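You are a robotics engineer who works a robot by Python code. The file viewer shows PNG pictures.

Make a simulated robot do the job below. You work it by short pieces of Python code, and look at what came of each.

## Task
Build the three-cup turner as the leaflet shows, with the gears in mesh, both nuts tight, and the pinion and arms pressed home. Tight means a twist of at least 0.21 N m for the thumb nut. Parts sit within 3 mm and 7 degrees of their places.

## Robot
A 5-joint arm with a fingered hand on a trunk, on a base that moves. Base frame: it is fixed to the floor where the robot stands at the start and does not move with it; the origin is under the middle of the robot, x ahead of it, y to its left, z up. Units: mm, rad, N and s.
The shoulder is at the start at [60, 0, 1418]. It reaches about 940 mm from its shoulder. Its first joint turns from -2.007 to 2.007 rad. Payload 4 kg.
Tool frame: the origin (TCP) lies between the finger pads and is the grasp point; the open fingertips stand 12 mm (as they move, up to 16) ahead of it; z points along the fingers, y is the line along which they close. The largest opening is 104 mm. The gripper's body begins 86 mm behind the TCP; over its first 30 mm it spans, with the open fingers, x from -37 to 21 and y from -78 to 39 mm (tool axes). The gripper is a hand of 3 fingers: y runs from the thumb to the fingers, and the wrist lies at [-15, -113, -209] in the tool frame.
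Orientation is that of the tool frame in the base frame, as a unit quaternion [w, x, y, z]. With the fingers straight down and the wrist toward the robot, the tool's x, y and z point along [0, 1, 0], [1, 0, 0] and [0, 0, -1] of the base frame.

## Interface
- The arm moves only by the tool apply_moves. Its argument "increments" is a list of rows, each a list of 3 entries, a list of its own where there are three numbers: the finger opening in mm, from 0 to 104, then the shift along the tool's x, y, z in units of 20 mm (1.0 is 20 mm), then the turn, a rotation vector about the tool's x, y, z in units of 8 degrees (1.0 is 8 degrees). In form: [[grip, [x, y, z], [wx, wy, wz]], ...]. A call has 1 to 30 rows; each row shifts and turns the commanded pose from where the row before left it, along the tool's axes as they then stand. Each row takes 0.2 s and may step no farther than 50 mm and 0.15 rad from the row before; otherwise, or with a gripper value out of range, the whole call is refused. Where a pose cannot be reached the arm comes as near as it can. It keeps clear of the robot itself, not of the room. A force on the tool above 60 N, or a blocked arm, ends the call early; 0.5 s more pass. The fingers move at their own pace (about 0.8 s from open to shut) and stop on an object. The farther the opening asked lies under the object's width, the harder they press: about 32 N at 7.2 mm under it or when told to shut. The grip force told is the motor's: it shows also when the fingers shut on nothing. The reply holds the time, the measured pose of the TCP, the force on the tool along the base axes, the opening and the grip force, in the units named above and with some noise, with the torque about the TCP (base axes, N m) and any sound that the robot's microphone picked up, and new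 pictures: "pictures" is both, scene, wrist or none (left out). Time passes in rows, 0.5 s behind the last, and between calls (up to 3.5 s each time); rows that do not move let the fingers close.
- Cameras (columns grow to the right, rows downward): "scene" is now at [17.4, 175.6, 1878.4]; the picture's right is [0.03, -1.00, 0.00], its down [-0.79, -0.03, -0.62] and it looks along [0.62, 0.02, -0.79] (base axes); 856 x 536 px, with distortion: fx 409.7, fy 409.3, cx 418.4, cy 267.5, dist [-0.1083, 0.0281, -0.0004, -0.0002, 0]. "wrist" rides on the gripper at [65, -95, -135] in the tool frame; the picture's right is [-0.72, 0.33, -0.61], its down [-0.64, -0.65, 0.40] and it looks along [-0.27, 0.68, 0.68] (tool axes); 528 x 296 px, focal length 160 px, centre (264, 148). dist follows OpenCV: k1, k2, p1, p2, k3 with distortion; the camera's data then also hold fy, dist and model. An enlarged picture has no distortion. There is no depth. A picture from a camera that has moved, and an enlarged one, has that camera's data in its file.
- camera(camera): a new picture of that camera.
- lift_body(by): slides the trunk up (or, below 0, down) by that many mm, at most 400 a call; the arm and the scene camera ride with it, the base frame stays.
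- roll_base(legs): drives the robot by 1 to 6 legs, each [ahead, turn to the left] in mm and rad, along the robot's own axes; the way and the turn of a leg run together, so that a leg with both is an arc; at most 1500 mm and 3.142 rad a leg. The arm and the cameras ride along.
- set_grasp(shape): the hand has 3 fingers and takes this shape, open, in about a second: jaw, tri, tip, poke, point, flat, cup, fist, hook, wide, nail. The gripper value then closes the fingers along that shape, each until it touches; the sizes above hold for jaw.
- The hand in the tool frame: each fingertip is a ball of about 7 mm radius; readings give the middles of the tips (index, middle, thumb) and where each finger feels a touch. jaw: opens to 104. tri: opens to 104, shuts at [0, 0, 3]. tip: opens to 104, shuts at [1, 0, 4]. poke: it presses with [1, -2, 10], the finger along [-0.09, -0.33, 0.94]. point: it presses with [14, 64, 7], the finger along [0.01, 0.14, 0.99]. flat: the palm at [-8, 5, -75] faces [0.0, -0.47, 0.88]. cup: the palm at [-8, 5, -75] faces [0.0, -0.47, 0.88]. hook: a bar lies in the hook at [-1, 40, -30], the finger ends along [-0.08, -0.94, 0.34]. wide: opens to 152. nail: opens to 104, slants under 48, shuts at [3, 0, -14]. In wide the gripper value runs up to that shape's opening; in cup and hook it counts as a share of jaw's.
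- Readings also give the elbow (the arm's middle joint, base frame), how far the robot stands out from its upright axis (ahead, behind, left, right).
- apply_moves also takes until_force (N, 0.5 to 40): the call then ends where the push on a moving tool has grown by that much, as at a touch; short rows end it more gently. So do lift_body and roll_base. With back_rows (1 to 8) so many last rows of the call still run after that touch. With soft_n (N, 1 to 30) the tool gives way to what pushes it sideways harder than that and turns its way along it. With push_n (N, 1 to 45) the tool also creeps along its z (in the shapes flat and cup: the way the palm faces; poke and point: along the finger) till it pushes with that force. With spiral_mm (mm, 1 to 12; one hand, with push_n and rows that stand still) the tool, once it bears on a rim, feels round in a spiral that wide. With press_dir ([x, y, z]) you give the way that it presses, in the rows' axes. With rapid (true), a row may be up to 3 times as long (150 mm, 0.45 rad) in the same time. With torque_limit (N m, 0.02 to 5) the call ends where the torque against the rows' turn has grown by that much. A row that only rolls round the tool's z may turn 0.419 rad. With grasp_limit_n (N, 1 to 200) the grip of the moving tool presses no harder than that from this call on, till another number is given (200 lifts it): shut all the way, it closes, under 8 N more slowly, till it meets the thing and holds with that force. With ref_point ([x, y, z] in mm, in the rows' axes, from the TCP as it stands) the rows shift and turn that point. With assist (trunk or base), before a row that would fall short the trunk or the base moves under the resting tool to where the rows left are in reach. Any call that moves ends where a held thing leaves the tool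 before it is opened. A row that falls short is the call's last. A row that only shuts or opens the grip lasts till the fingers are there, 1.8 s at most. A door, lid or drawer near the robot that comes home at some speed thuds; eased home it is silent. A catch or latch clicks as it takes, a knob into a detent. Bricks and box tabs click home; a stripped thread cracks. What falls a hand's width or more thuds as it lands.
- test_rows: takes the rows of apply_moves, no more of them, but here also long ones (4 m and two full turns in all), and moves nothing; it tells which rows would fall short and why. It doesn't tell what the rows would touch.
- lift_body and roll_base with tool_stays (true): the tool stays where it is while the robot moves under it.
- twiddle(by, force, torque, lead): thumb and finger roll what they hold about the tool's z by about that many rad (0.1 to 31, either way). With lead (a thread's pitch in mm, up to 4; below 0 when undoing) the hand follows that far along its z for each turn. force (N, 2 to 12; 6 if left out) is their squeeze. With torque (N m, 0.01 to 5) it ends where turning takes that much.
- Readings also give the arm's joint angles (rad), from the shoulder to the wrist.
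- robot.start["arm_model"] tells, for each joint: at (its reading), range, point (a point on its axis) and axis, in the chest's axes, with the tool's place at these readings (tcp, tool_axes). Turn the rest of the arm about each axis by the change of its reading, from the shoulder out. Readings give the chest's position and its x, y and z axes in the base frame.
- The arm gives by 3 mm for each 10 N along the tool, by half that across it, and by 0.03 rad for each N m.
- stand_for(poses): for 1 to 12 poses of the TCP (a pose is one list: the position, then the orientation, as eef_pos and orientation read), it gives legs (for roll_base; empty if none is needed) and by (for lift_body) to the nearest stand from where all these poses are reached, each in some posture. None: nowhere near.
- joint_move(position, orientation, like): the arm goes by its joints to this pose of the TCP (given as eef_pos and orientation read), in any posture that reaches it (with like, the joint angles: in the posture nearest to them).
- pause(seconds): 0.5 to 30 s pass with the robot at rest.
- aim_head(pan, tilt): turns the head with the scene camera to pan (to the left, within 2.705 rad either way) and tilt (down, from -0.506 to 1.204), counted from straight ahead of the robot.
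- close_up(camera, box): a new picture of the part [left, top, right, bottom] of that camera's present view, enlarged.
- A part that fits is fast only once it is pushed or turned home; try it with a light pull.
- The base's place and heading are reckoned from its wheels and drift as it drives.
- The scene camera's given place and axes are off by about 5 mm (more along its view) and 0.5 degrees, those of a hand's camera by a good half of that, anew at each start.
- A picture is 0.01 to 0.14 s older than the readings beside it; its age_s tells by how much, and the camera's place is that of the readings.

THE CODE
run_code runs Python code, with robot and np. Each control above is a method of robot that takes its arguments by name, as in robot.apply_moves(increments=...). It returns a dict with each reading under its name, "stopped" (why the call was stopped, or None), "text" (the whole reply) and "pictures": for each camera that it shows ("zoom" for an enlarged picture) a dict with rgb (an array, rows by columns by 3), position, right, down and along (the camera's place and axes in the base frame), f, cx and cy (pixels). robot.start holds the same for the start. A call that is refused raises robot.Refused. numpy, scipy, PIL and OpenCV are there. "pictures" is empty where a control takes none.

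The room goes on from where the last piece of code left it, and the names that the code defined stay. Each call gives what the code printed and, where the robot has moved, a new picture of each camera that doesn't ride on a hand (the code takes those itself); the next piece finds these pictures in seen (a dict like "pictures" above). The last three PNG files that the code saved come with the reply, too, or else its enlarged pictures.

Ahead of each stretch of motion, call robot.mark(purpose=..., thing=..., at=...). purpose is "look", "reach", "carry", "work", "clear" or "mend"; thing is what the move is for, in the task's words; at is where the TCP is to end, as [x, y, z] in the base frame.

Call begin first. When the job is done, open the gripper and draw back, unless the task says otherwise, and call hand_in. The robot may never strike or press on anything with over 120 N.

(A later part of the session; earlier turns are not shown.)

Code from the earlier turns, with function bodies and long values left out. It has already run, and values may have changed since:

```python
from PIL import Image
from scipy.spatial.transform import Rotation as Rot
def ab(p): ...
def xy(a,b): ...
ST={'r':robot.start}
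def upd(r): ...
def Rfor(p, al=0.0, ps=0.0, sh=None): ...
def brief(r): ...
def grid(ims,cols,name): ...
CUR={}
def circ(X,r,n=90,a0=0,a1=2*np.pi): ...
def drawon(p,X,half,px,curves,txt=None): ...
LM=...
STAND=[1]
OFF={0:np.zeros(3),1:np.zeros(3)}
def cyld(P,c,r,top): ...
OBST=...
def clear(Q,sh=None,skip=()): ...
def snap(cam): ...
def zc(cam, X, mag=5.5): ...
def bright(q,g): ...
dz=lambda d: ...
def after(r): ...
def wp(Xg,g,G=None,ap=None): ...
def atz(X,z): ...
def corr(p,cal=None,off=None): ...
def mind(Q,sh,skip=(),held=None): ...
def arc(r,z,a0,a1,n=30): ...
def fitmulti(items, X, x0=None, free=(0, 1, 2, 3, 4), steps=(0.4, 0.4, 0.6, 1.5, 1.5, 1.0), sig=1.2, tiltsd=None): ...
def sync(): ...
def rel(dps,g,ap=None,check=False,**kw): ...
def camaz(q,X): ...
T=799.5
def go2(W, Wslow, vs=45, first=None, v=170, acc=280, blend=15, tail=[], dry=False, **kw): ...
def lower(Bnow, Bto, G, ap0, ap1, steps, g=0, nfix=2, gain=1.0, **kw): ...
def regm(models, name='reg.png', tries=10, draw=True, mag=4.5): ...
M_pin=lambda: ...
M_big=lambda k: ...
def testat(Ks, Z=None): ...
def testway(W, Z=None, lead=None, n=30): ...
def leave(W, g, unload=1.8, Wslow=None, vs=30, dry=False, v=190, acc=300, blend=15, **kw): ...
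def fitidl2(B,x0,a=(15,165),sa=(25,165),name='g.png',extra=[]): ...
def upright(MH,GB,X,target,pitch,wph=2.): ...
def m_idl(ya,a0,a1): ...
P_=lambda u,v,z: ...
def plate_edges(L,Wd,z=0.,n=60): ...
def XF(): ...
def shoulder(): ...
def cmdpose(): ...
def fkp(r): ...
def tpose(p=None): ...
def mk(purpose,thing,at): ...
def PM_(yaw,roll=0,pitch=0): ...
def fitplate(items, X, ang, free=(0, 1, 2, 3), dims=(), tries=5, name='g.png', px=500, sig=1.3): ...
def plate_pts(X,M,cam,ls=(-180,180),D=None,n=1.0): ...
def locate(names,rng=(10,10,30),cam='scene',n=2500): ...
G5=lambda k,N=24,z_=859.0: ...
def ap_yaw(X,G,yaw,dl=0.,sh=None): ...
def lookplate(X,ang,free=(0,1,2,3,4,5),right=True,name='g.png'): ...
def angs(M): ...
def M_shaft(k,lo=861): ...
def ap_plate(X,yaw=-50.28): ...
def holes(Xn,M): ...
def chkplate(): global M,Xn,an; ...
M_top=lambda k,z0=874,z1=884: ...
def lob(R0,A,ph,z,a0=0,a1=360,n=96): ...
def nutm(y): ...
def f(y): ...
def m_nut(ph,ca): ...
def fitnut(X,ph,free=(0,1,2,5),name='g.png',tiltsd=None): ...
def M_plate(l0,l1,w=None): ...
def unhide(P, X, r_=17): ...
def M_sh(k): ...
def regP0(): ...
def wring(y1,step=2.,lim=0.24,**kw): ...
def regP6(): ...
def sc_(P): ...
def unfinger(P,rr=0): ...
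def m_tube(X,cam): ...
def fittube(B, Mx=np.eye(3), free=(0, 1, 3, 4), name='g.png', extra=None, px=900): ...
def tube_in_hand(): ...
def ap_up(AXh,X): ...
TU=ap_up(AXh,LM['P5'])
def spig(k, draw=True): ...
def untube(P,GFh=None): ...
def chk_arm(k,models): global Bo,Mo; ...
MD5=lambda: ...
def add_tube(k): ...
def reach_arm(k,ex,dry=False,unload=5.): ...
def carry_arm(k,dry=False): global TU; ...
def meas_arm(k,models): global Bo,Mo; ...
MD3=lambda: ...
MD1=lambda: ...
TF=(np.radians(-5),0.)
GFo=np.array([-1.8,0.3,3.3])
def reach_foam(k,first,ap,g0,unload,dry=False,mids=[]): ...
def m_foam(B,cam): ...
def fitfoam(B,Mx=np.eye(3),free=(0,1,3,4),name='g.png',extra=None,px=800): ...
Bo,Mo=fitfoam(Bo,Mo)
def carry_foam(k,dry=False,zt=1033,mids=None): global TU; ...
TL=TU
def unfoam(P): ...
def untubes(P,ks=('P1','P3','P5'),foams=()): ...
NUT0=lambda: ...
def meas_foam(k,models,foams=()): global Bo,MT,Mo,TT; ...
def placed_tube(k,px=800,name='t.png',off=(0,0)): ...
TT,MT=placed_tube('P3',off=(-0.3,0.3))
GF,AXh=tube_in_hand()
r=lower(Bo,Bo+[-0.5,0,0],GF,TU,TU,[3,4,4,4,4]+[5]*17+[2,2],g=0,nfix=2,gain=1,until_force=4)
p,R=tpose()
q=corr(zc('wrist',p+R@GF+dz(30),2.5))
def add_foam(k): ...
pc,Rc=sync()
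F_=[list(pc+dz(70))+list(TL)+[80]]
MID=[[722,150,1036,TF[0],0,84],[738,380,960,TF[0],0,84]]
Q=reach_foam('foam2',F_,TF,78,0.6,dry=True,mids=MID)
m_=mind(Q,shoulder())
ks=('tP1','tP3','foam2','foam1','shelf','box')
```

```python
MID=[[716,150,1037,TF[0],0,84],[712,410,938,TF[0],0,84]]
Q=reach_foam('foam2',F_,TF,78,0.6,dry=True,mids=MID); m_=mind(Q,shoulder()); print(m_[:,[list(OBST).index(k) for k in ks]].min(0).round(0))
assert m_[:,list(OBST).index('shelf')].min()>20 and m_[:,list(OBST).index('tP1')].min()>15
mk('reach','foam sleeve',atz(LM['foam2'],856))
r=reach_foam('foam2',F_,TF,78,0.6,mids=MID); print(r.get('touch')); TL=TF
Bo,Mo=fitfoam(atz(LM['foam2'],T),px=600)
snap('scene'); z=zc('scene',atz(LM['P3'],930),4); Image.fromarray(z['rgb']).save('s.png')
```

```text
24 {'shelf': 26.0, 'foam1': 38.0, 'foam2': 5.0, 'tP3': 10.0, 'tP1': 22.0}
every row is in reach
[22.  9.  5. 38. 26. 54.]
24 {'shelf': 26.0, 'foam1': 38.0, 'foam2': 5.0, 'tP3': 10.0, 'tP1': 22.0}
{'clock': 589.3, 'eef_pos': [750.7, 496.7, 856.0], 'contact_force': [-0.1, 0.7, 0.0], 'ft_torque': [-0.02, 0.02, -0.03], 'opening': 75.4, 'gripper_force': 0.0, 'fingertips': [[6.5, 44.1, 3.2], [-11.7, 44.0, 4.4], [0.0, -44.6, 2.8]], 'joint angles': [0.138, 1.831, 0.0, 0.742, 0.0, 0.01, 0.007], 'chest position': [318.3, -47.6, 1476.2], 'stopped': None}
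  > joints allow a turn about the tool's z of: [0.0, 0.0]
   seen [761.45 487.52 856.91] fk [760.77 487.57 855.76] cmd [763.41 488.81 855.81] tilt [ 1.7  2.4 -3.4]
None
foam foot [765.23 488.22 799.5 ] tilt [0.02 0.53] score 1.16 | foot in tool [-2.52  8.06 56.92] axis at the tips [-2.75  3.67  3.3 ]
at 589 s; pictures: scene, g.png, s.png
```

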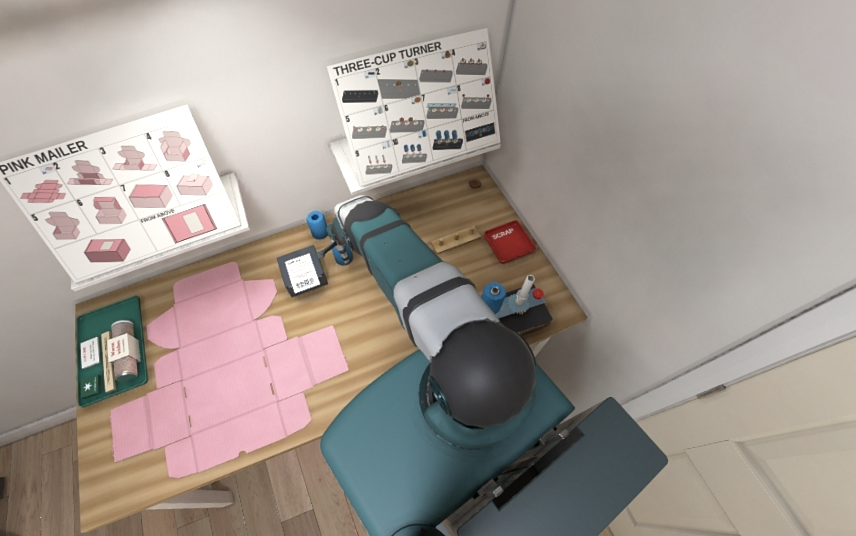

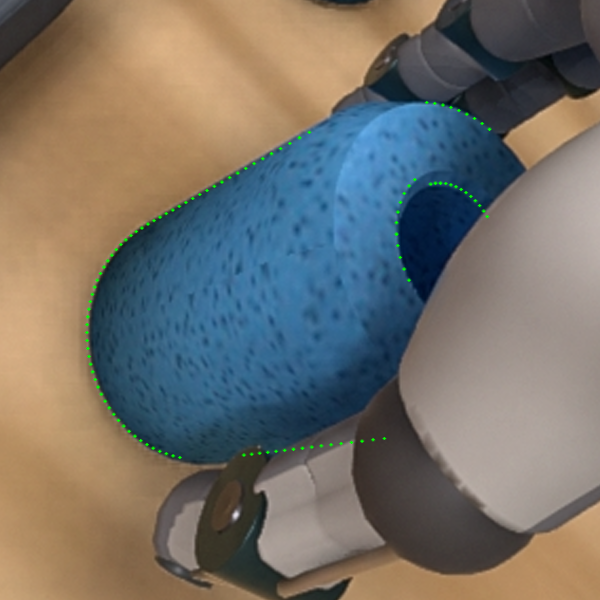

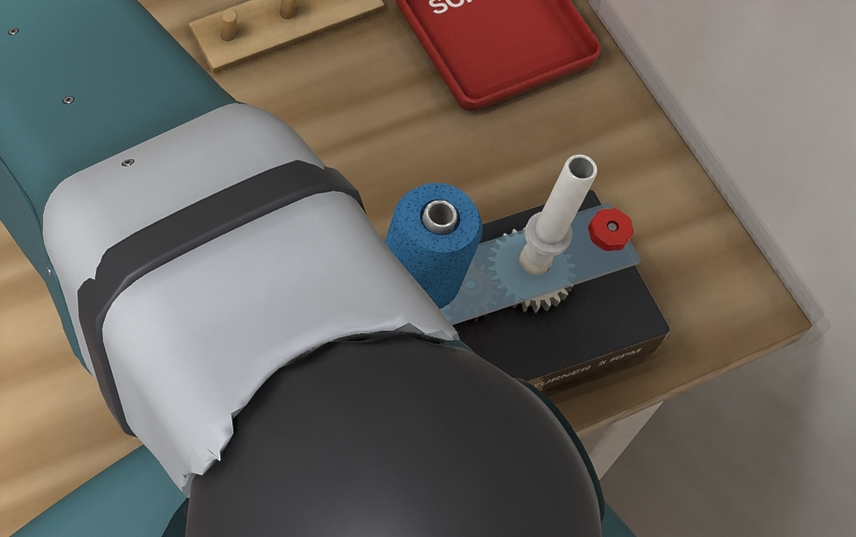

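```python
p,R=tpose(); d=(R[:,1]*2.2-R[:,0]*0.6)*[1,1,0]
r=rel([d*0.6,d*0.4,[0,0,0]],[70,66,0],grasp_limit_n=8); print(r.get('touch'))
Bo,Mo=fitfoam(Bo,Mo,px=600); GF,AXh=tube_in_hand(); OBST.pop('foam2',None)
pc,Rc=sync(); MID=[[712,420,915,TF[0],0,0]]
Q=carry_foam('P1',dry=True,zt=1030,mids=MID)
```

```text
{'clock': 591.2, 'eef_pos': [755.9, 499.3, 856.2], 'contact_force': [-0.5, -0.2, -0.1], 'ft_torque': [0.01, -0.02, 0.01], 'opening': 52.4, 'gripper_force': 7.9, 'fingertips': [[5.9, 31.6, 4.4], [-11.6, 33.2, 3.1], [0.6, -35.7, 2.8]], 'joint angles': [0.141, 1.845, 0.0, 0.709, 0.0, 0.028, 0.005], 'chest position': [318.3, -47.6, 1476.2], 'stopped': None}
  > touch: [[4.7, 28.3, 4.1], [-9.9, 26.4, 3.7], [-0.9, -29.3, 1.7]]
  > joints allow a turn about the tool's z of: [0.0, 0.0]
   seen [765.07 489.2  856.47] fk [764.73 489.04 855.67] cmd [765.11 490.2  855.55] tilt [ 5.2  1.6 -5.9]
[[4.7, 28.3, 4.1], [-9.9, 26.4, 3.7], [-0.9, -29.3, 1.7]]
foam foot [766.19 487.07 799.5 ] tilt [-0.79  0.31] score 1.18 | foot in tool [-2.53  3.98 56.82] axis at the tips [-2.    0.19  3.3 ]
20 ({'shelf': (38.3, 1, 32)}, 271, 675)
every row is in reach
{'shelf': 38.0, 'table': 25.0, 'box': 43.0, 'tP1': 4.0}
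[[ 765.  491.  861.  259.  314.  408.   43.]
 [ 765.  490.  878.  271.  324.  418.   38.]
 [ 752.  474.  893.  272.  325.  420.   41.]
 [ 732.  446.  904.  254.  310.  408.   56.]
 [ 712.  417.  917.  232.  290.  390.   70.]
 [ 706.  386.  937.  216.  273.  372.   76.]
 [ 701.  355.  957.  205.  260.  356.   92.]
 [ 695.  324.  978.  191.  246.  343.  109.]
 [ 690.  293.  998.  167.  225.  326.  133.]
 [ 685.  261. 1018.  138.  194.  300.  158.]
 [ 679.  230. 1038.  107.  164.  271.  183.]
 [ 674.  199. 1059.   76.  135.  244.  208.]
 [ 669.  168. 1079.   47.  107.  218.  235.]
 [ 660.  134. 1086.   21.   80.  193.  266.]
 [ 652.  108. 1086.   14.   62.  176.  291.]
 [ 647.   92. 1087.   13.   53.  166.  306.]
 [ 646.   87. 1087.   14.   49.  163.  311.]
 [ 646.   87. 1083.    9.   48.  163.  311.]
 [ 646.   87. 1080.    6.   47.  162.  311.]
 [ 646.   87. 1078.    4.   46.  162.  311.]]
at 591 s; pictures: scene, g.png
```

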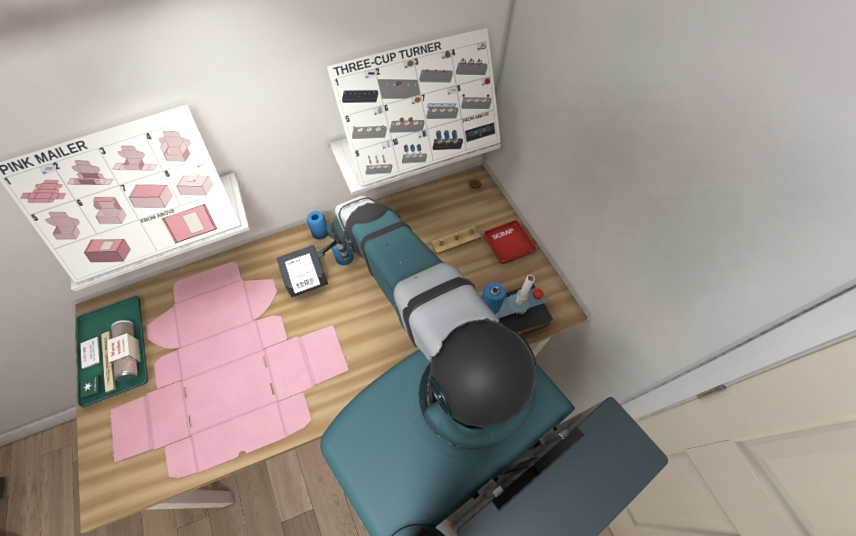

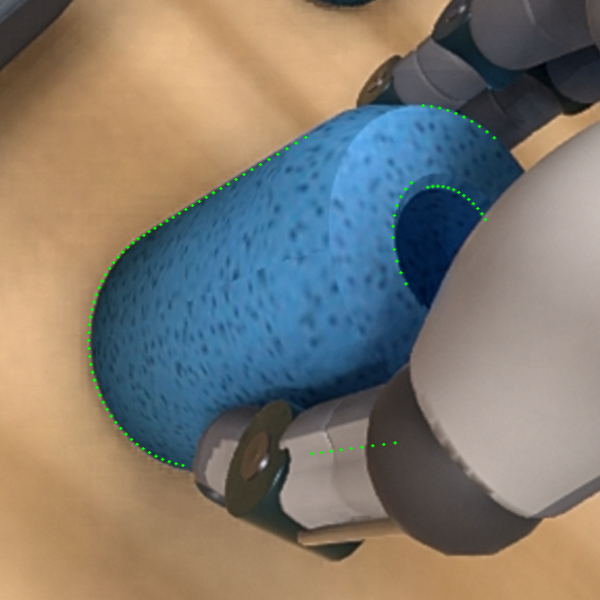

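```python
mk('carry','foam sleeve',atz(LM['P1'],975))
r=carry_foam('P1',zt=1030,mids=MID); TL=TU; print(r.get('touch'))
def meas_foam(k,models,foams=(),off=(0,0)):
    global Bo,Mo,TT,MT
    regm([untubes(m_,foams=foams) for m_ in models if len(m_)]); p,R=tpose()
    M_=Rot.align_vectors([R@AXh],[[0,0,1.]])[0].as_matrix(); Bo,Mo=fitfoam(p+R@GF,M_,px=600); TT,MT=placed_tube(k,off=off,px=700); print('foam foot - tube top',(Bo-TT).round(2),'seen - cmd',(p-sync()[0]).round(2))
meas_foam('P1',[M_big('P1'),M_pin(),M_plate(-180,-110),M_plate(-110,-30),NUT0()],foams=('P3',),off=(0.1,0.4))
```

```text
20 ({'shelf': (38.3, 1, 32)}, 271, 675)
every row is in reach
{'shelf': 38.0, 'table': 25.0, 'box': 43.0, 'tP1': 4.0}
{'clock': 595.7, 'eef_pos': [644.3, 95.8, 1078.2], 'contact_force': [-0.6, -0.1, -0.7], 'ft_torque': [-0.02, 0.01, -0.02], 'opening': 50.7, 'gripper_force': 7.5, 'fingertips': [[5.9, 31.6, 4.4], [-10.8, 31.5, 3.9], [-0.3, -35.1, 2.5]], 'joint angles': [0.752, 0.967, 0.0, 2.541, 0.0, -0.942, 0.024], 'chest position': [318.5, -47.8, 1476.2], 'stopped': None}
  > touch: [[4.0, 28.2, 3.9], [-9.9, 26.8, 4.0], [-0.5, -29.1, 3.0]]
  > joints allow a turn about the tool's z of: [0.0, 0.0]
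   seen [ 645.01   88.46 1078.6 ] fk [ 645.42   87.82 1077.18] cmd [ 645.91   87.06 1077.99] tilt [ 4.4  0.  -2.9]
[[4.0, 28.2, 3.9], [-9.9, 26.8, 4.0], [-0.5, -29.1, 3.0]]
  jig [-0.52  0.56 -1.67  1.68  0.32  1.95] [0.67 1.11 1.05 1.01]
foam foot [ 644.19   89.24 1019.9 ] tilt [2.99 0.82] score 0.99 | foot in tool [-0.61  3.69 56.88] axis at the tips [-2.66  0.12  3.3 ]
tube P1 lean [-0.32 -1.62] top [ 642.71   86.25 1011.25] score 0.94
foam foot - tube top [1.48 2.99 8.65] seen - cmd [-1.83  2.1  -1.04]
at 596 s; pictures: scene, reg.png, g.png, t.png
```

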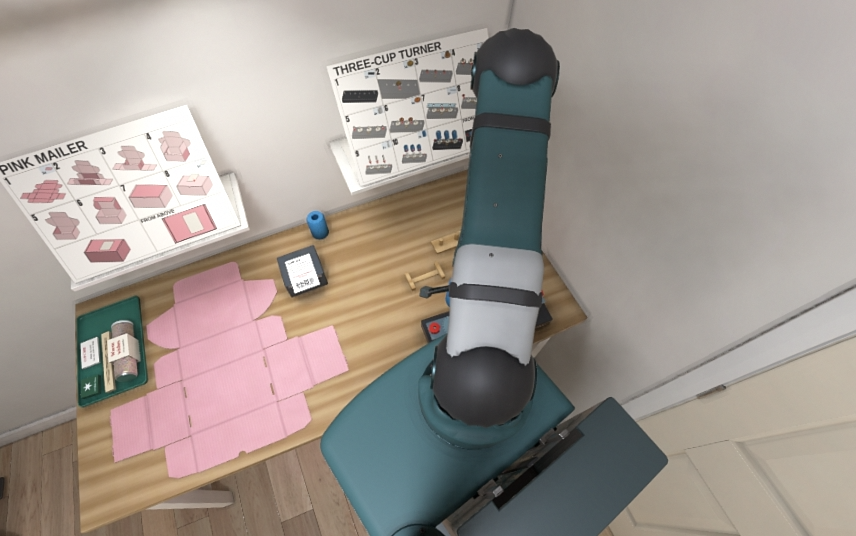

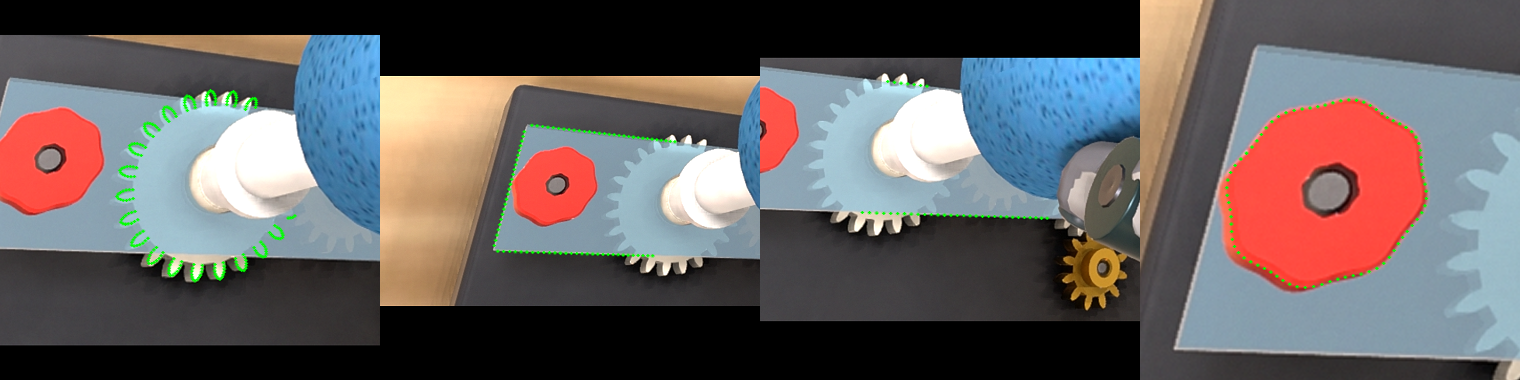

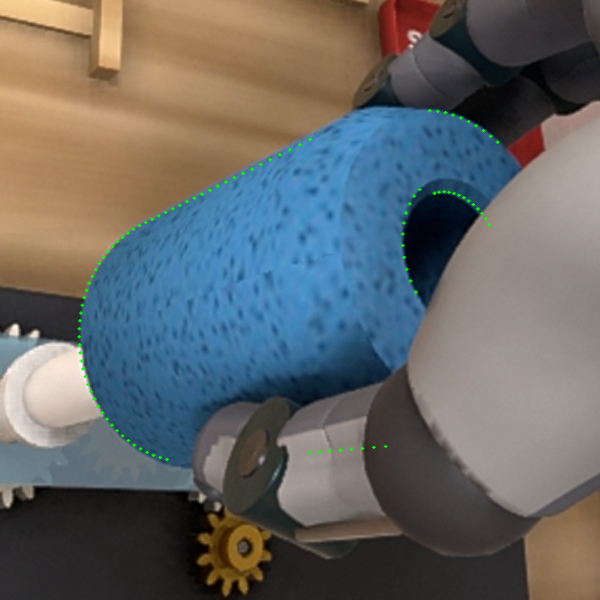

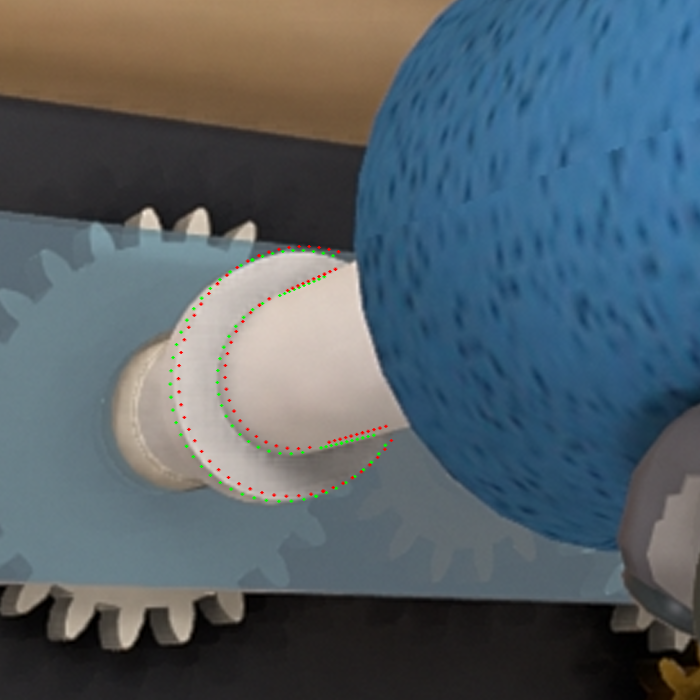

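```python
GF,AXh=tube_in_hand(); TU2=ap_up(AXh,LM['P1']); print(np.degrees(TU),np.degrees(TU2)); T1=np.array([645.45,85.25,1011.3])
r=lower(Bo,Bo+[0.1,-2.6,0],GF,TU,TU2,[0.8,1.2,1.2,0.8],g=0,nfix=3,gain=1); TL=TU2; TU=TU2; print(r.get('touch'))
meas_foam('P1',[M_big('P1'),M_plate(-180,-110),M_plate(-110,-30),NUT0()],foams=('P3',),off=(-0.7,0.3)); print((Bo-T1).round(2))
```

```text
[-4.041  1.039] [-3.749 -3.994]
{'clock': 596.9, 'eef_pos': [645.0, 94.6, 1073.6], 'contact_force': [0.6, -1.0, -0.8], 'ft_torque': [0.02, 0.03, 0.0], 'opening': 50.7, 'gripper_force': 7.5, 'fingertips': [[5.9, 31.6, 4.4], [-10.8, 31.5, 3.9], [-0.3, -35.1, 2.5]], 'joint angles': [0.742, 0.981, 0.0, 2.532, 0.0, -0.953, -0.068], 'chest position': [318.3, -47.6, 1476.2], 'stopped': None}
  > touch: [[4.1, 26.9, 4.1], [-9.1, 27.8, 4.5], [-0.5, -28.7, 2.5]]
  > joints allow a turn about the tool's z of: [0.0, 0.0]
   seen [ 646.07   88.49 1074.27] fk [ 645.87   87.88 1073.32] cmd [ 645.42   86.88 1073.87] tilt [ 1.5 -2.6  0.1]
[[4.1, 26.9, 4.1], [-9.1, 27.8, 4.5], [-0.5, -28.7, 2.5]]
  jig [-1.5   0.71 -1.71  1.73  1.67  3.37] [0.67 1.11 1.08 1.02]
foam foot [ 645.32   86.65 1015.61] tilt [ 0.05 -0.1 ] score 0.99 | foot in tool [-0.59  3.6  56.88] axis at the tips [-2.51  0.02  3.3 ]
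tube P1 lean [-0.38 -0.39] top [ 644.69   86.3  1011.29] score 0.95
foam foot - tube top [0.63 0.35 4.31] seen - cmd [-0.72  2.16 -1.27]
[-0.13  1.4   4.31]
at 597 s; pictures: scene, reg.png, g.png, t.png
```

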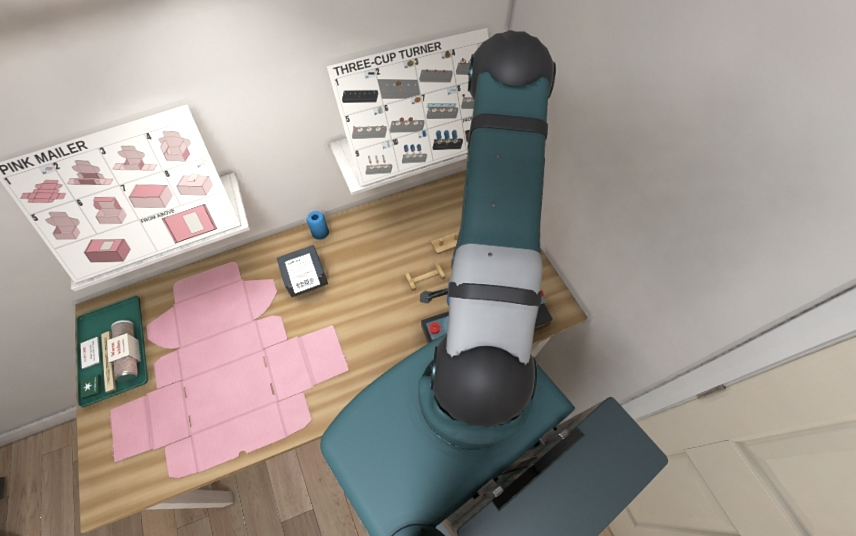

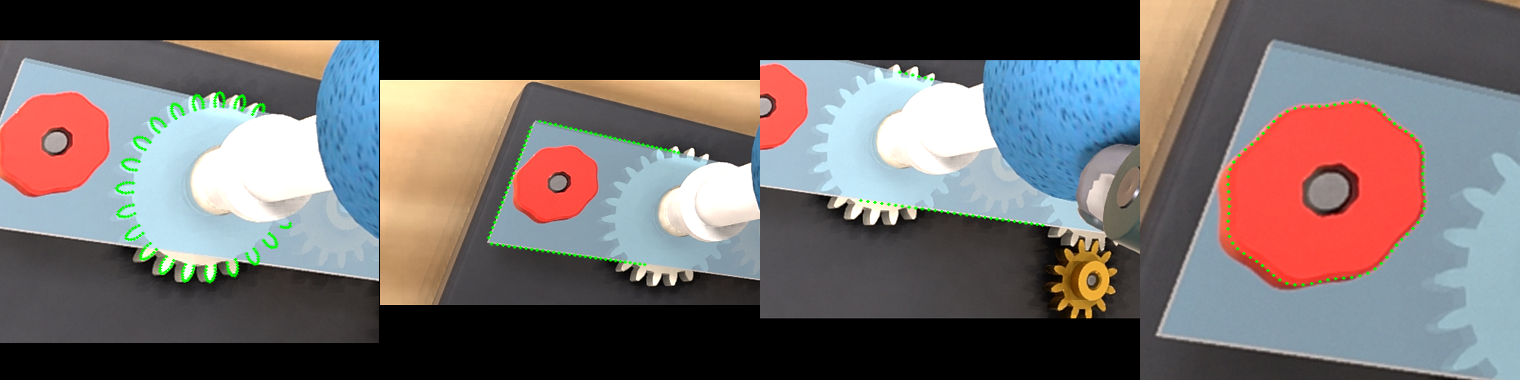

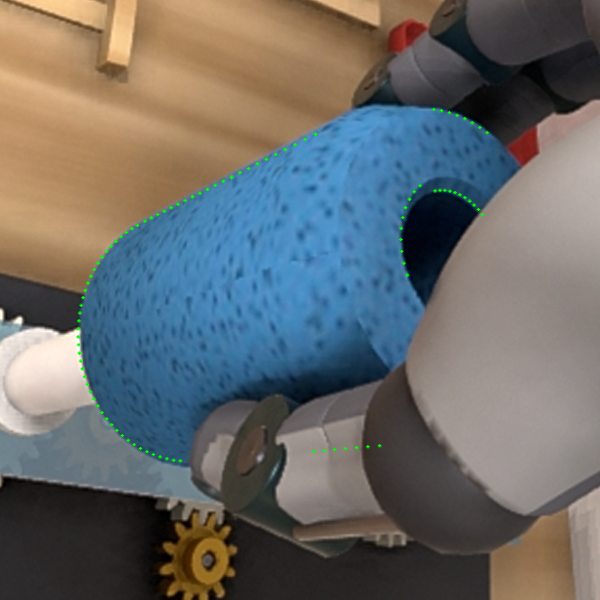

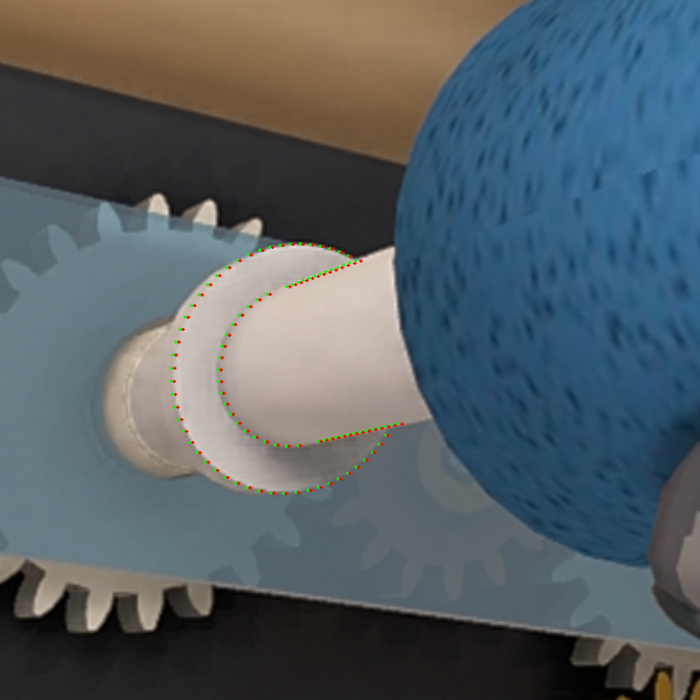

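```python
GF,AXh=tube_in_hand()
r=lower(Bo,Bo+[-0.4,0.2,0],GF,TU,TU,[3,4,4,4]+[5]*16+[3,2,2],g=0,nfix=3,gain=1,until_force=4); print(r.get('touch'),r.get('heard'))
p,R=tpose(); print('foot z',(p+R@GF)[2]); q=corr(zc('wrist',p+R@GF+dz(30),2.5)); Image.fromarray(q['rgb']).resize((1056,592)).save('w.png')
```

```text
{'clock': 602.3, 'eef_pos': [642.6, 94.5, 973.2], 'contact_force': [0.5, 0.5, 1.7], 'ft_torque': [-0.01, -0.08, 0.0], 'opening': 50.9, 'gripper_force': 7.9, 'fingertips': [[5.5, 30.6, 4.9], [-10.8, 31.5, 3.9], [-0.3, -35.1, 2.5]], 'joint angles': [0.744, 1.332, 0.0, 2.297, 0.0, -1.07, -0.07], 'chest position': [318.4, -47.7, 1476.1], 'stopped': "stopped in row 23: the force on the tool changed by as much as was asked; the commanded pose now lies on the row's line, as far along as the tool got"}
  > touch: [[4.8, 26.9, 4.1], [-10.0, 27.0, 4.3], [-0.8, -29.7, 3.0]]
  > joints allow a turn about the tool's z of: [0.0, 0.0]
  > stopped in row 23: the force on the tool changed by as much as was asked; the commanded pose now lies on the row's line, as far along as the tool got
   seen [643.06  85.64 972.63] fk [643.    86.4  972.74] cmd [644.95  87.19 971.81] tilt [ 0.1 -3.6  0.3]
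[[4.8, 26.9, 4.1], [-10.0, 27.0, 4.3], [-0.8, -29.7, 3.0]] None
foot z 915.699996991021
at 602 s; pictures: scene, w.png
```

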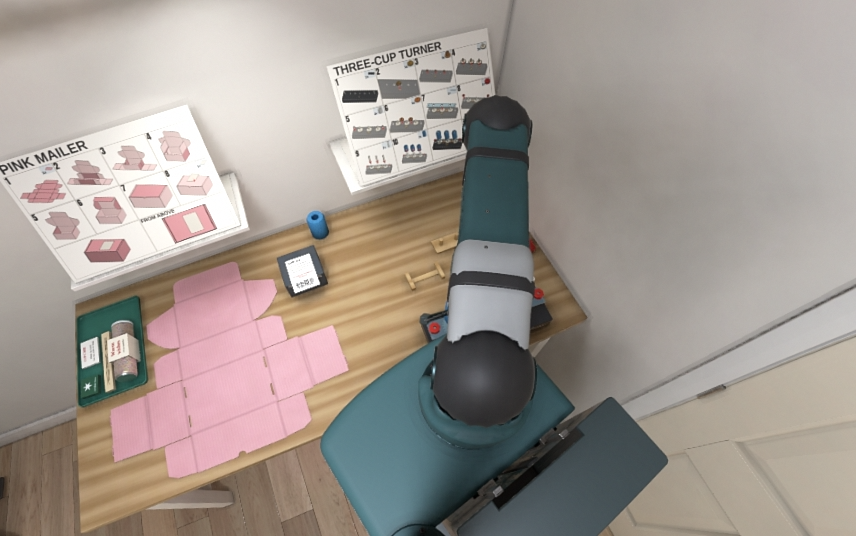

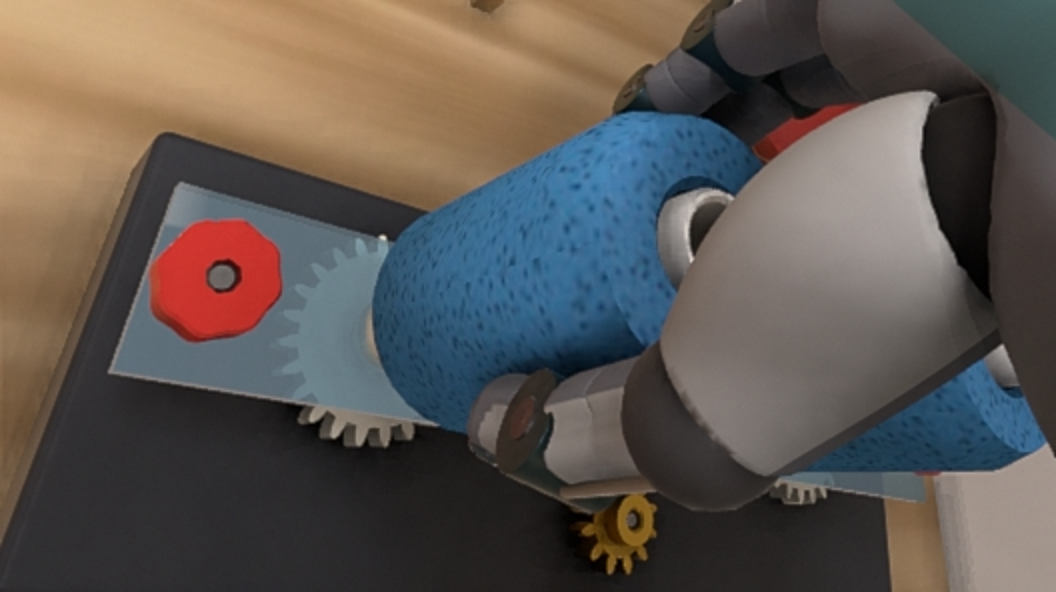

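```python
add_foam('P1'); snap('scene'); q=corr(zc('scene',atz(LM['foam1'],830),5.5))
cur=[(np.array([np.r_[xy(a_,b_),T] for b_ in np.linspace(-300,-20,30)]),c_) for a_,c_ in((1060,(255,0,0)),(1076,(0,255,0)),(1092,(0,0,255)))]
grid([drawon(q,atz(LM['foam1'],830),120,900,cur)],1,'g.png'); print(ab(LM['foam1']))
```

```text
[1012.118 -159.241]
at 602 s; pictures: g.png
```

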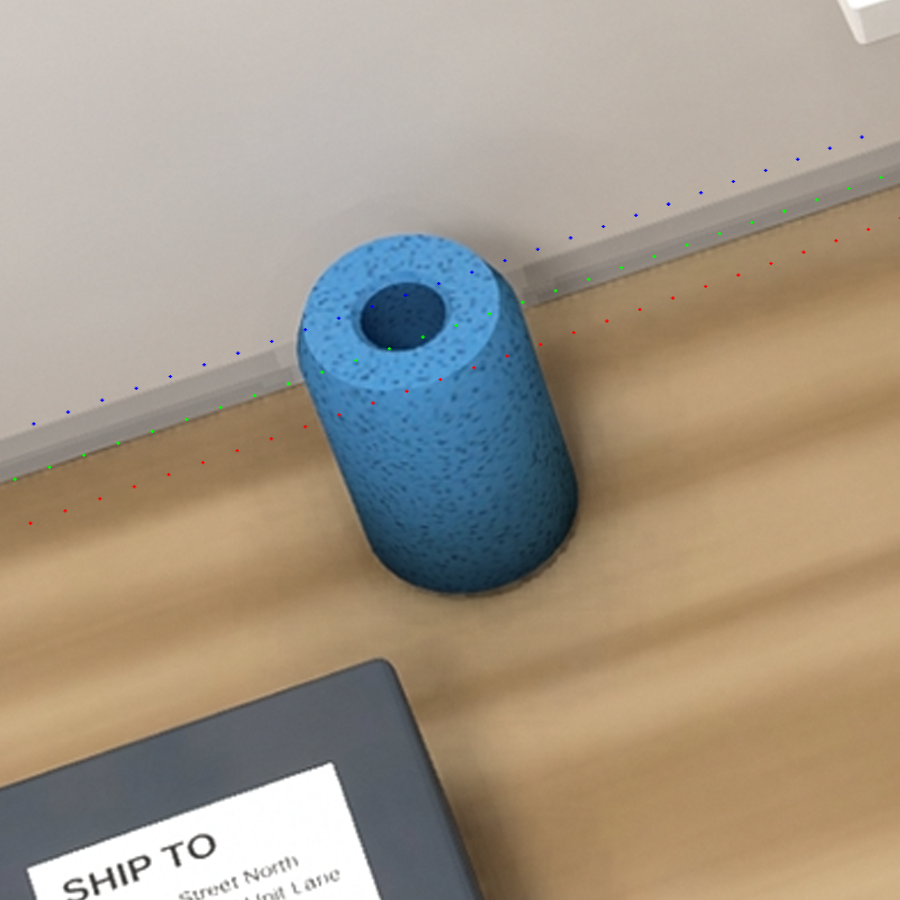

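```python
hd=ST['r']['robot x, y, heading'][2]+OFF[5][2]/1000; EH=np.array([np.cos(hd),np.sin(hd),0]); sh0=shoulder()
def wps(X,g,G,ap,sh):
    p=np.array(X,float)
    for _ in range(4): p=np.array(X)-Rfor(p,*ap,sh=sh)@G
    return list(p)+list(ap)+[g]
for d in(85,100,120):
    for al_ in(8,12,16):
        sh=sh0+d*EH; ap=(np.radians(al_),0.)
        a1=clear(np.array([wps(atz(LM['foam1'],z_),g_,GFo,ap,sh) for z_,g_ in((930,76),(890,76),(854,72))]),sh,skip=('table',))
        a2=clear(np.array([wps(atz(LM['P5'],z_),g_,GFo,ap,sh) for z_,g_ in((1085,56),(1000,56),(972,56),(972,70))]),sh,skip=('tP5',))
        print(d,al_,a1,a2)
print(ab(sh0+100*EH))
```

```text
85 8 ({'shelf': (37.6, 1, 35), 'wall': (6.2, 1, 14), 'foam1': (4.8, 2, 3), 'box': (37.5, 2, 21)}, 646, 690) ({'tP3': (16.4, 3, 23)}, 326, 405)
85 12 ({'shelf': (38.8, 1, 35), 'wall': (9.4, 1, 14), 'foam1': (2.4, 2, 3), 'box': (36.0, 2, 22)}, 641, 686) ({'tP3': (14.1, 3, 24)}, 322, 404)
85 16 ({'shelf': (40.5, 0, 35), 'wall': (12.6, 1, 10), 'foam1': (0.4, 2, 3), 'box': (34.3, 2, 22)}, 637, 684) ({'tP3': (11.9, 3, 24)}, 321, 406)
100 8 ({'shelf': (38.0, 1, 35), 'wall': (6.2, 1, 14), 'foam1': (4.8, 2, 3), 'box': (37.4, 2, 21)}, 633, 678) ({'tP3': (14.9, 3, 23)}, 324, 403)
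100 12 ({'shelf': (39.2, 1, 35), 'wall': (9.4, 0, 14), 'foam1': (2.4, 2, 3), 'box': (35.9, 2, 22)}, 628, 675) ({'tP3': (12.5, 3, 24)}, 320, 402)
100 16 ({'shelf': (40.9, 0, 35), 'wall': (12.6, 0, 10), 'foam1': (0.4, 2, 3), 'box': (34.2, 2, 22)}, 625, 673) ({'tP3': (10.1, 3, 24)}, 318, 404)
120 8 ({'shelf': (38.5, 1, 35), 'wall': (6.2, 0, 14), 'foam1': (4.8, 2, 3), 'box': (37.3, 2, 21)}, 617, 663) ({'tP3': (13.1, 3, 23)}, 321, 400)
120 12 ({'shelf': (39.7, 1, 35), 'wall': (9.5, 1, 14), 'foam1': (2.4, 2, 3), 'box': (35.7, 2, 22)}, 612, 660) ({'tP3': (10.5, 3, 24)}, 318, 400)
120 16 ({'shelf': (41.5, 0, 35), 'wall': (12.6, 0, 10), 'foam1': (0.4, 2, 3), 'box': (34.0, 2, 22)}, 609, 658) ({'tP3': (7.9, 3, 24)}, 316, 402)
[ 346.341 -227.126]
at 602 s; pictures: none, as the robot has not moved
```

```python
TG_=(np.radians(10),0.); pc,Rc=sync(); pre=atz(LM['foam1'],932)-145*EH
W=[list(pc+dz(68))+list(TL)+[78],[660,200,1025,TF[0]*0.3,0,78],[700,400,950,TG_[0]*0.8,0,76],wp(pre,76,G=GFo,ap=TG_)]
Q=leave(W,76,unload=0.6,dry=True,v=190,acc=280,blend=14); m_=mind(Q,shoulder()); ks=('tP1','tP3','foam1','shelf','box'); print(m_[:,[list(OBST).index(k) for k in ks]].min(0).round(0), m_[:,list(OBST).index('tP1')].round(0)[:8])
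assert m_[:,[list(OBST).index(k) for k in ks]].min()>6
mk('reach','foam sleeve',atz(LM['foam1'],863))
r=leave(W,76,unload=0.6,v=190,acc=280,blend=14); TL=TG_
r=upd(robot.roll_base(legs=[[99,0]])); STAND[0]=6; OFF[6]=OFF[5].copy(); after(r); brief(r); print(r['robot x, y, heading'])
snap('scene'); snap('wrist'); Image.fromarray(CUR['wrist']['rgb']).resize((1056,592)).save('w.png')
```

```text
17 {'tP1': 9.0}
every row is in reach
[ 8. 44. 79. 52. 73.] [ 8.  8.  9. 24. 25. 42. 68. 95.]
17 {'tP1': 9.0}
{'clock': 607.3, 'eef_pos': [732.4, 495.8, 936.4], 'contact_force': [-0.1, 0.3, 0.0], 'ft_torque': [-0.02, 0.01, -0.01], 'opening': 76.0, 'gripper_force': 0.1, 'fingertips': [[6.4, 44.9, 3.7], [-10.6, 45.3, 4.8], [0.5, -46.7, 3.1]], 'joint angles': [0.119, 1.529, 0.0, 1.328, 0.0, -0.534, 0.0], 'chest position': [318.4, -47.6, 1476.2], 'stopped': None}
  > joints allow a turn about the tool's z of: [0.0, 0.0]
   seen [742.96 485.86 935.31] fk [744.02 486.14 936.52] cmd [743.8  485.83 935.2 ] tilt [-1.1  3.  -1.1]
{'clock': 608.8, 'eef_pos': [786.3, 576.4, 934.6], 'contact_force': [0.5, 0.6, -0.1], 'ft_torque': [0.02, -0.02, 0.01], 'opening': 76.0, 'gripper_force': 0.0, 'fingertips': [[6.4, 44.9, 3.7], [-10.6, 45.3, 4.8], [0.5, -46.7, 3.1]], 'joint angles': [0.119, 1.529, 0.0, 1.33, 0.0, -0.539, 0.0], 'chest position': [370.3, 34.1, 1476.5], 'stopped': None}
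[368.4, 33.1, 1.003]
at 609 s; pictures: scene, w.png
```

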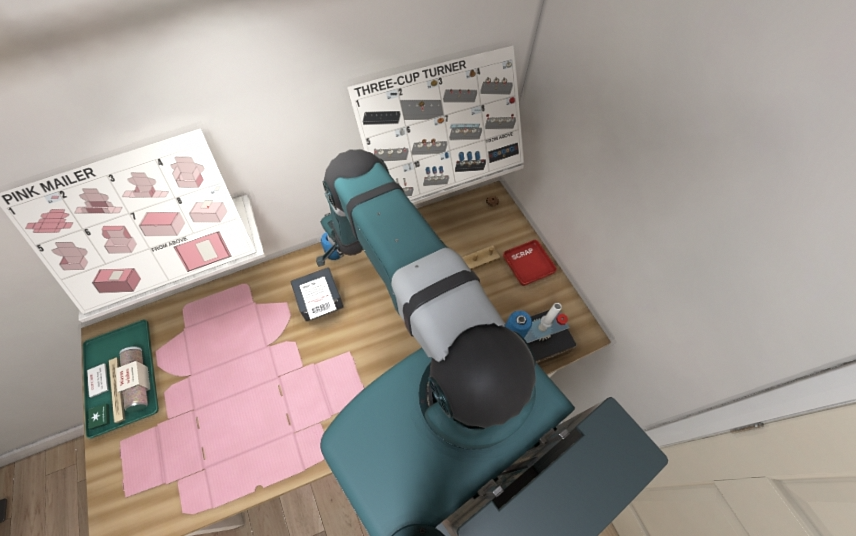

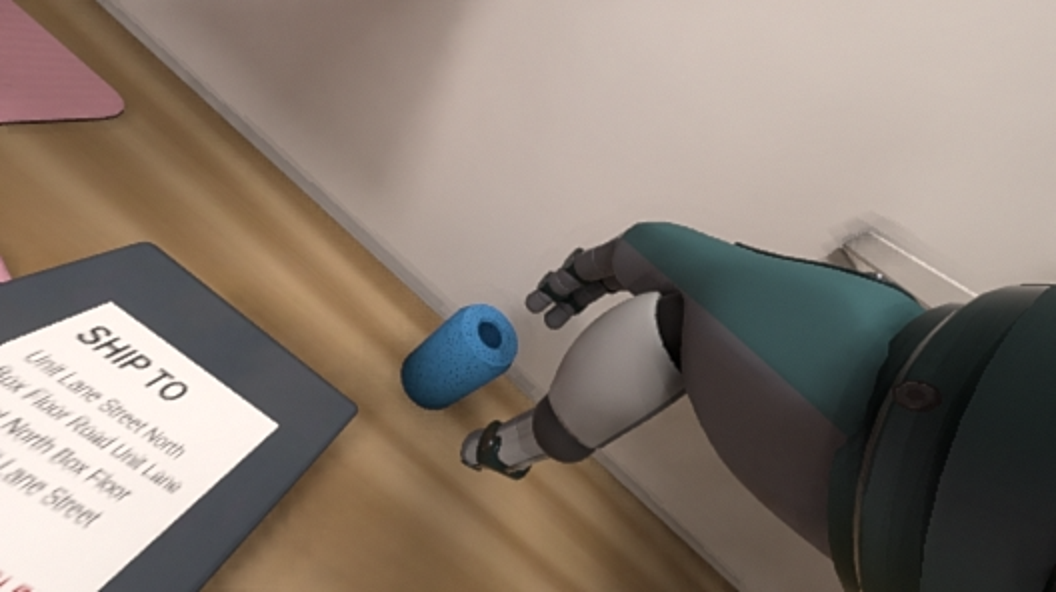

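```python
NUT6=lambda:np.vstack([lob(14.86,0.47,-87.8,-1.15,n=80),lob(4.2,0.13,-87.8,0,n=24)])+[811.1,-112.9,889.0]
locate([NUT6(),G5('P5'),circ(atz(LM['P3'],1011.3)+[-0.8,0,0],7.7,30)],rng=(8,8,8),n=1500)
q=corr(zc('wrist',atz(LM['foam1'],848),4)); X=atz(LM['foam1'],T); ca=camaz(q,X)
m=np.vstack([m_foam(X,q['position'])[:88],arc(25,90.5,ca+100,ca+260,30),arc(11,89.2,ca+90,ca+270,20)])
best=max((fitmulti([(q,lambda d:m)],X+[dx,dy,0],free=(0,1),steps=(1.5,1.5,1,1,1,1),sig=1.5)+(np.array([dx,dy,0.]),) for dx in(-5,0,5) for dy in(-5,0,5)),key=lambda t:t[2]); XF1=X+best[3]+best[0][:3]; print(XF1,XF1-X,best[2],tpose()[0],sync()[0])
grid([drawon(bright(q,1.2),atz(XF1,848),60,600,[(best[1][0],(0,255,0))])],1,'g.png')
```

```text
stand 6 [  0.4   -4.43 -19.77] [1.24 0.91 1.4 ]
[822.513 607.471 799.5  ] [-3.653  1.508  0.   ] 1.2063370943069458 [795.722 567.521 934.79 ] [796.489 566.93  936.283]
at 609 s; pictures: scene, loc.png, g.png
```

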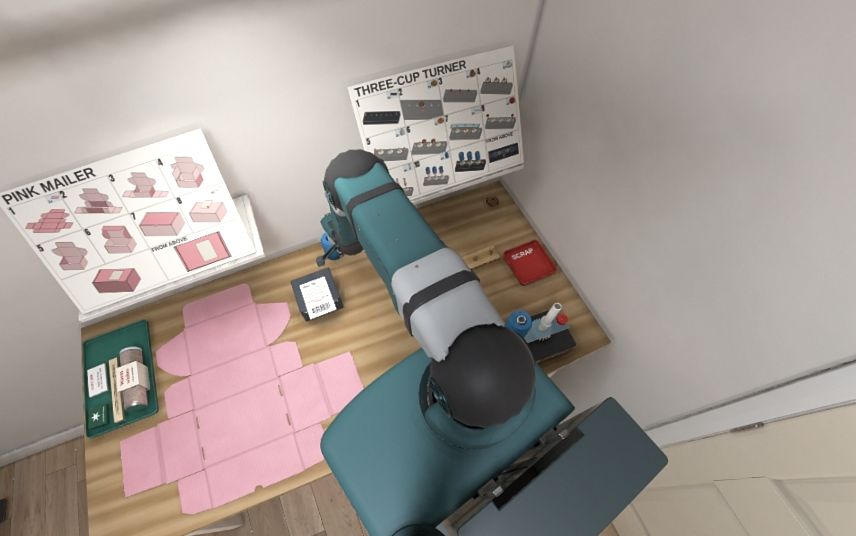

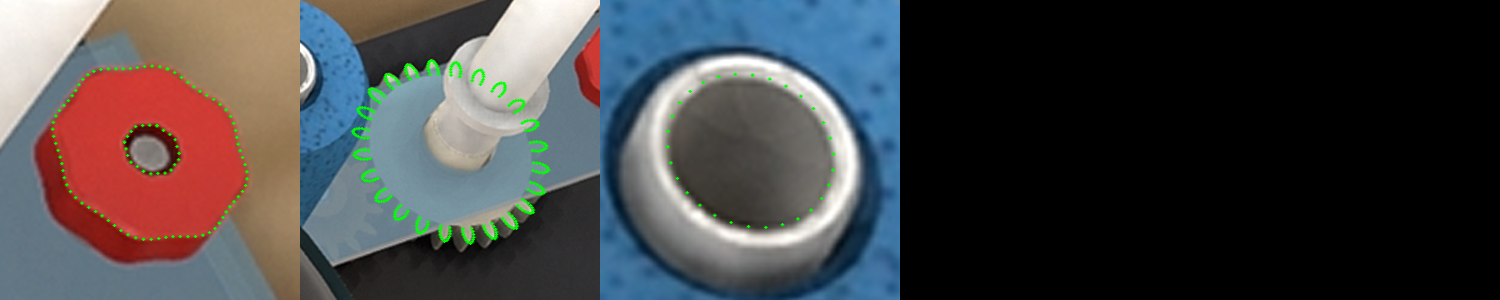

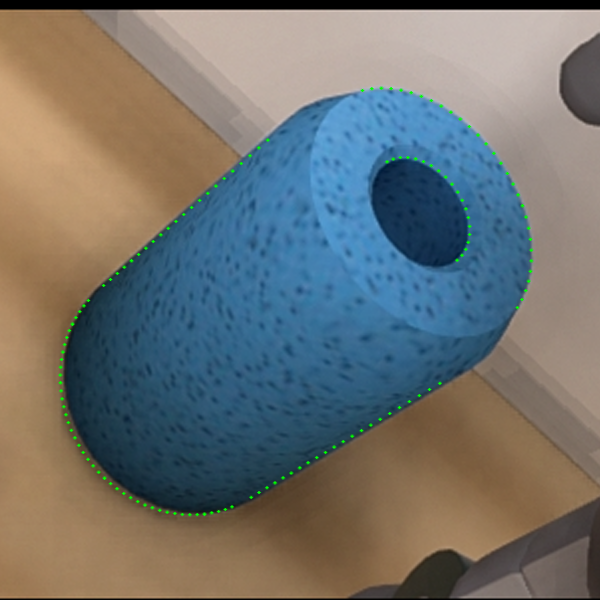

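```python
LM['foam1']=atz(XF1,888.7); X=atz(XF1,859); GFo=np.array([-1.8,0.6,3.3])
r=go2([wp(atz(X,916)-3*EH,76,G=GFo,ap=TG_),wp(atz(X,895),76,G=GFo,ap=TG_)],wp(X,72,G=GFo,ap=TG_),vs=40,v=110,acc=240,blend=10); print(r.get('touch'))
Bo,Mo=fitfoam(atz(XF1,T),px=700)
```

```text
11 ({'shelf': (40.8, 1, 32), 'wall': (9.5, 4, 14), 'foam1': (4.0, 10, 2), 'box': (33.8, 10, 19)}, 596, 675)
{'clock': 611.3, 'eef_pos': [811.5, 615.2, 861.8], 'contact_force': [0.6, 0.6, 0.3], 'ft_torque': [0.04, 0.03, 0.0], 'opening': 72.2, 'gripper_force': 0.2, 'fingertips': [[6.3, 43.6, 3.8], [-10.4, 43.3, 4.0], [0.5, -43.8, 3.0]], 'joint angles': [0.108, 1.88, 0.0, 0.738, 0.0, -0.295, 0.0], 'chest position': [369.6, 33.3, 1475.4], 'stopped': None}
  > joints allow a turn about the tool's z of: [0.0, 0.0]
   seen [820.59 606.07 862.46] fk [819.67 606.5  861.5 ] cmd [820.39 607.73 862.15] tilt [-4.5  2.2 -1.7]
None
foam foot [824.66 608.87 799.5 ] tilt [0.11 0.26] score 1.18 | foot in tool [-1.24 -5.94 62.86] axis at the tips [-1.6   4.36  3.3 ]
at 611 s; pictures: scene, g.png
```

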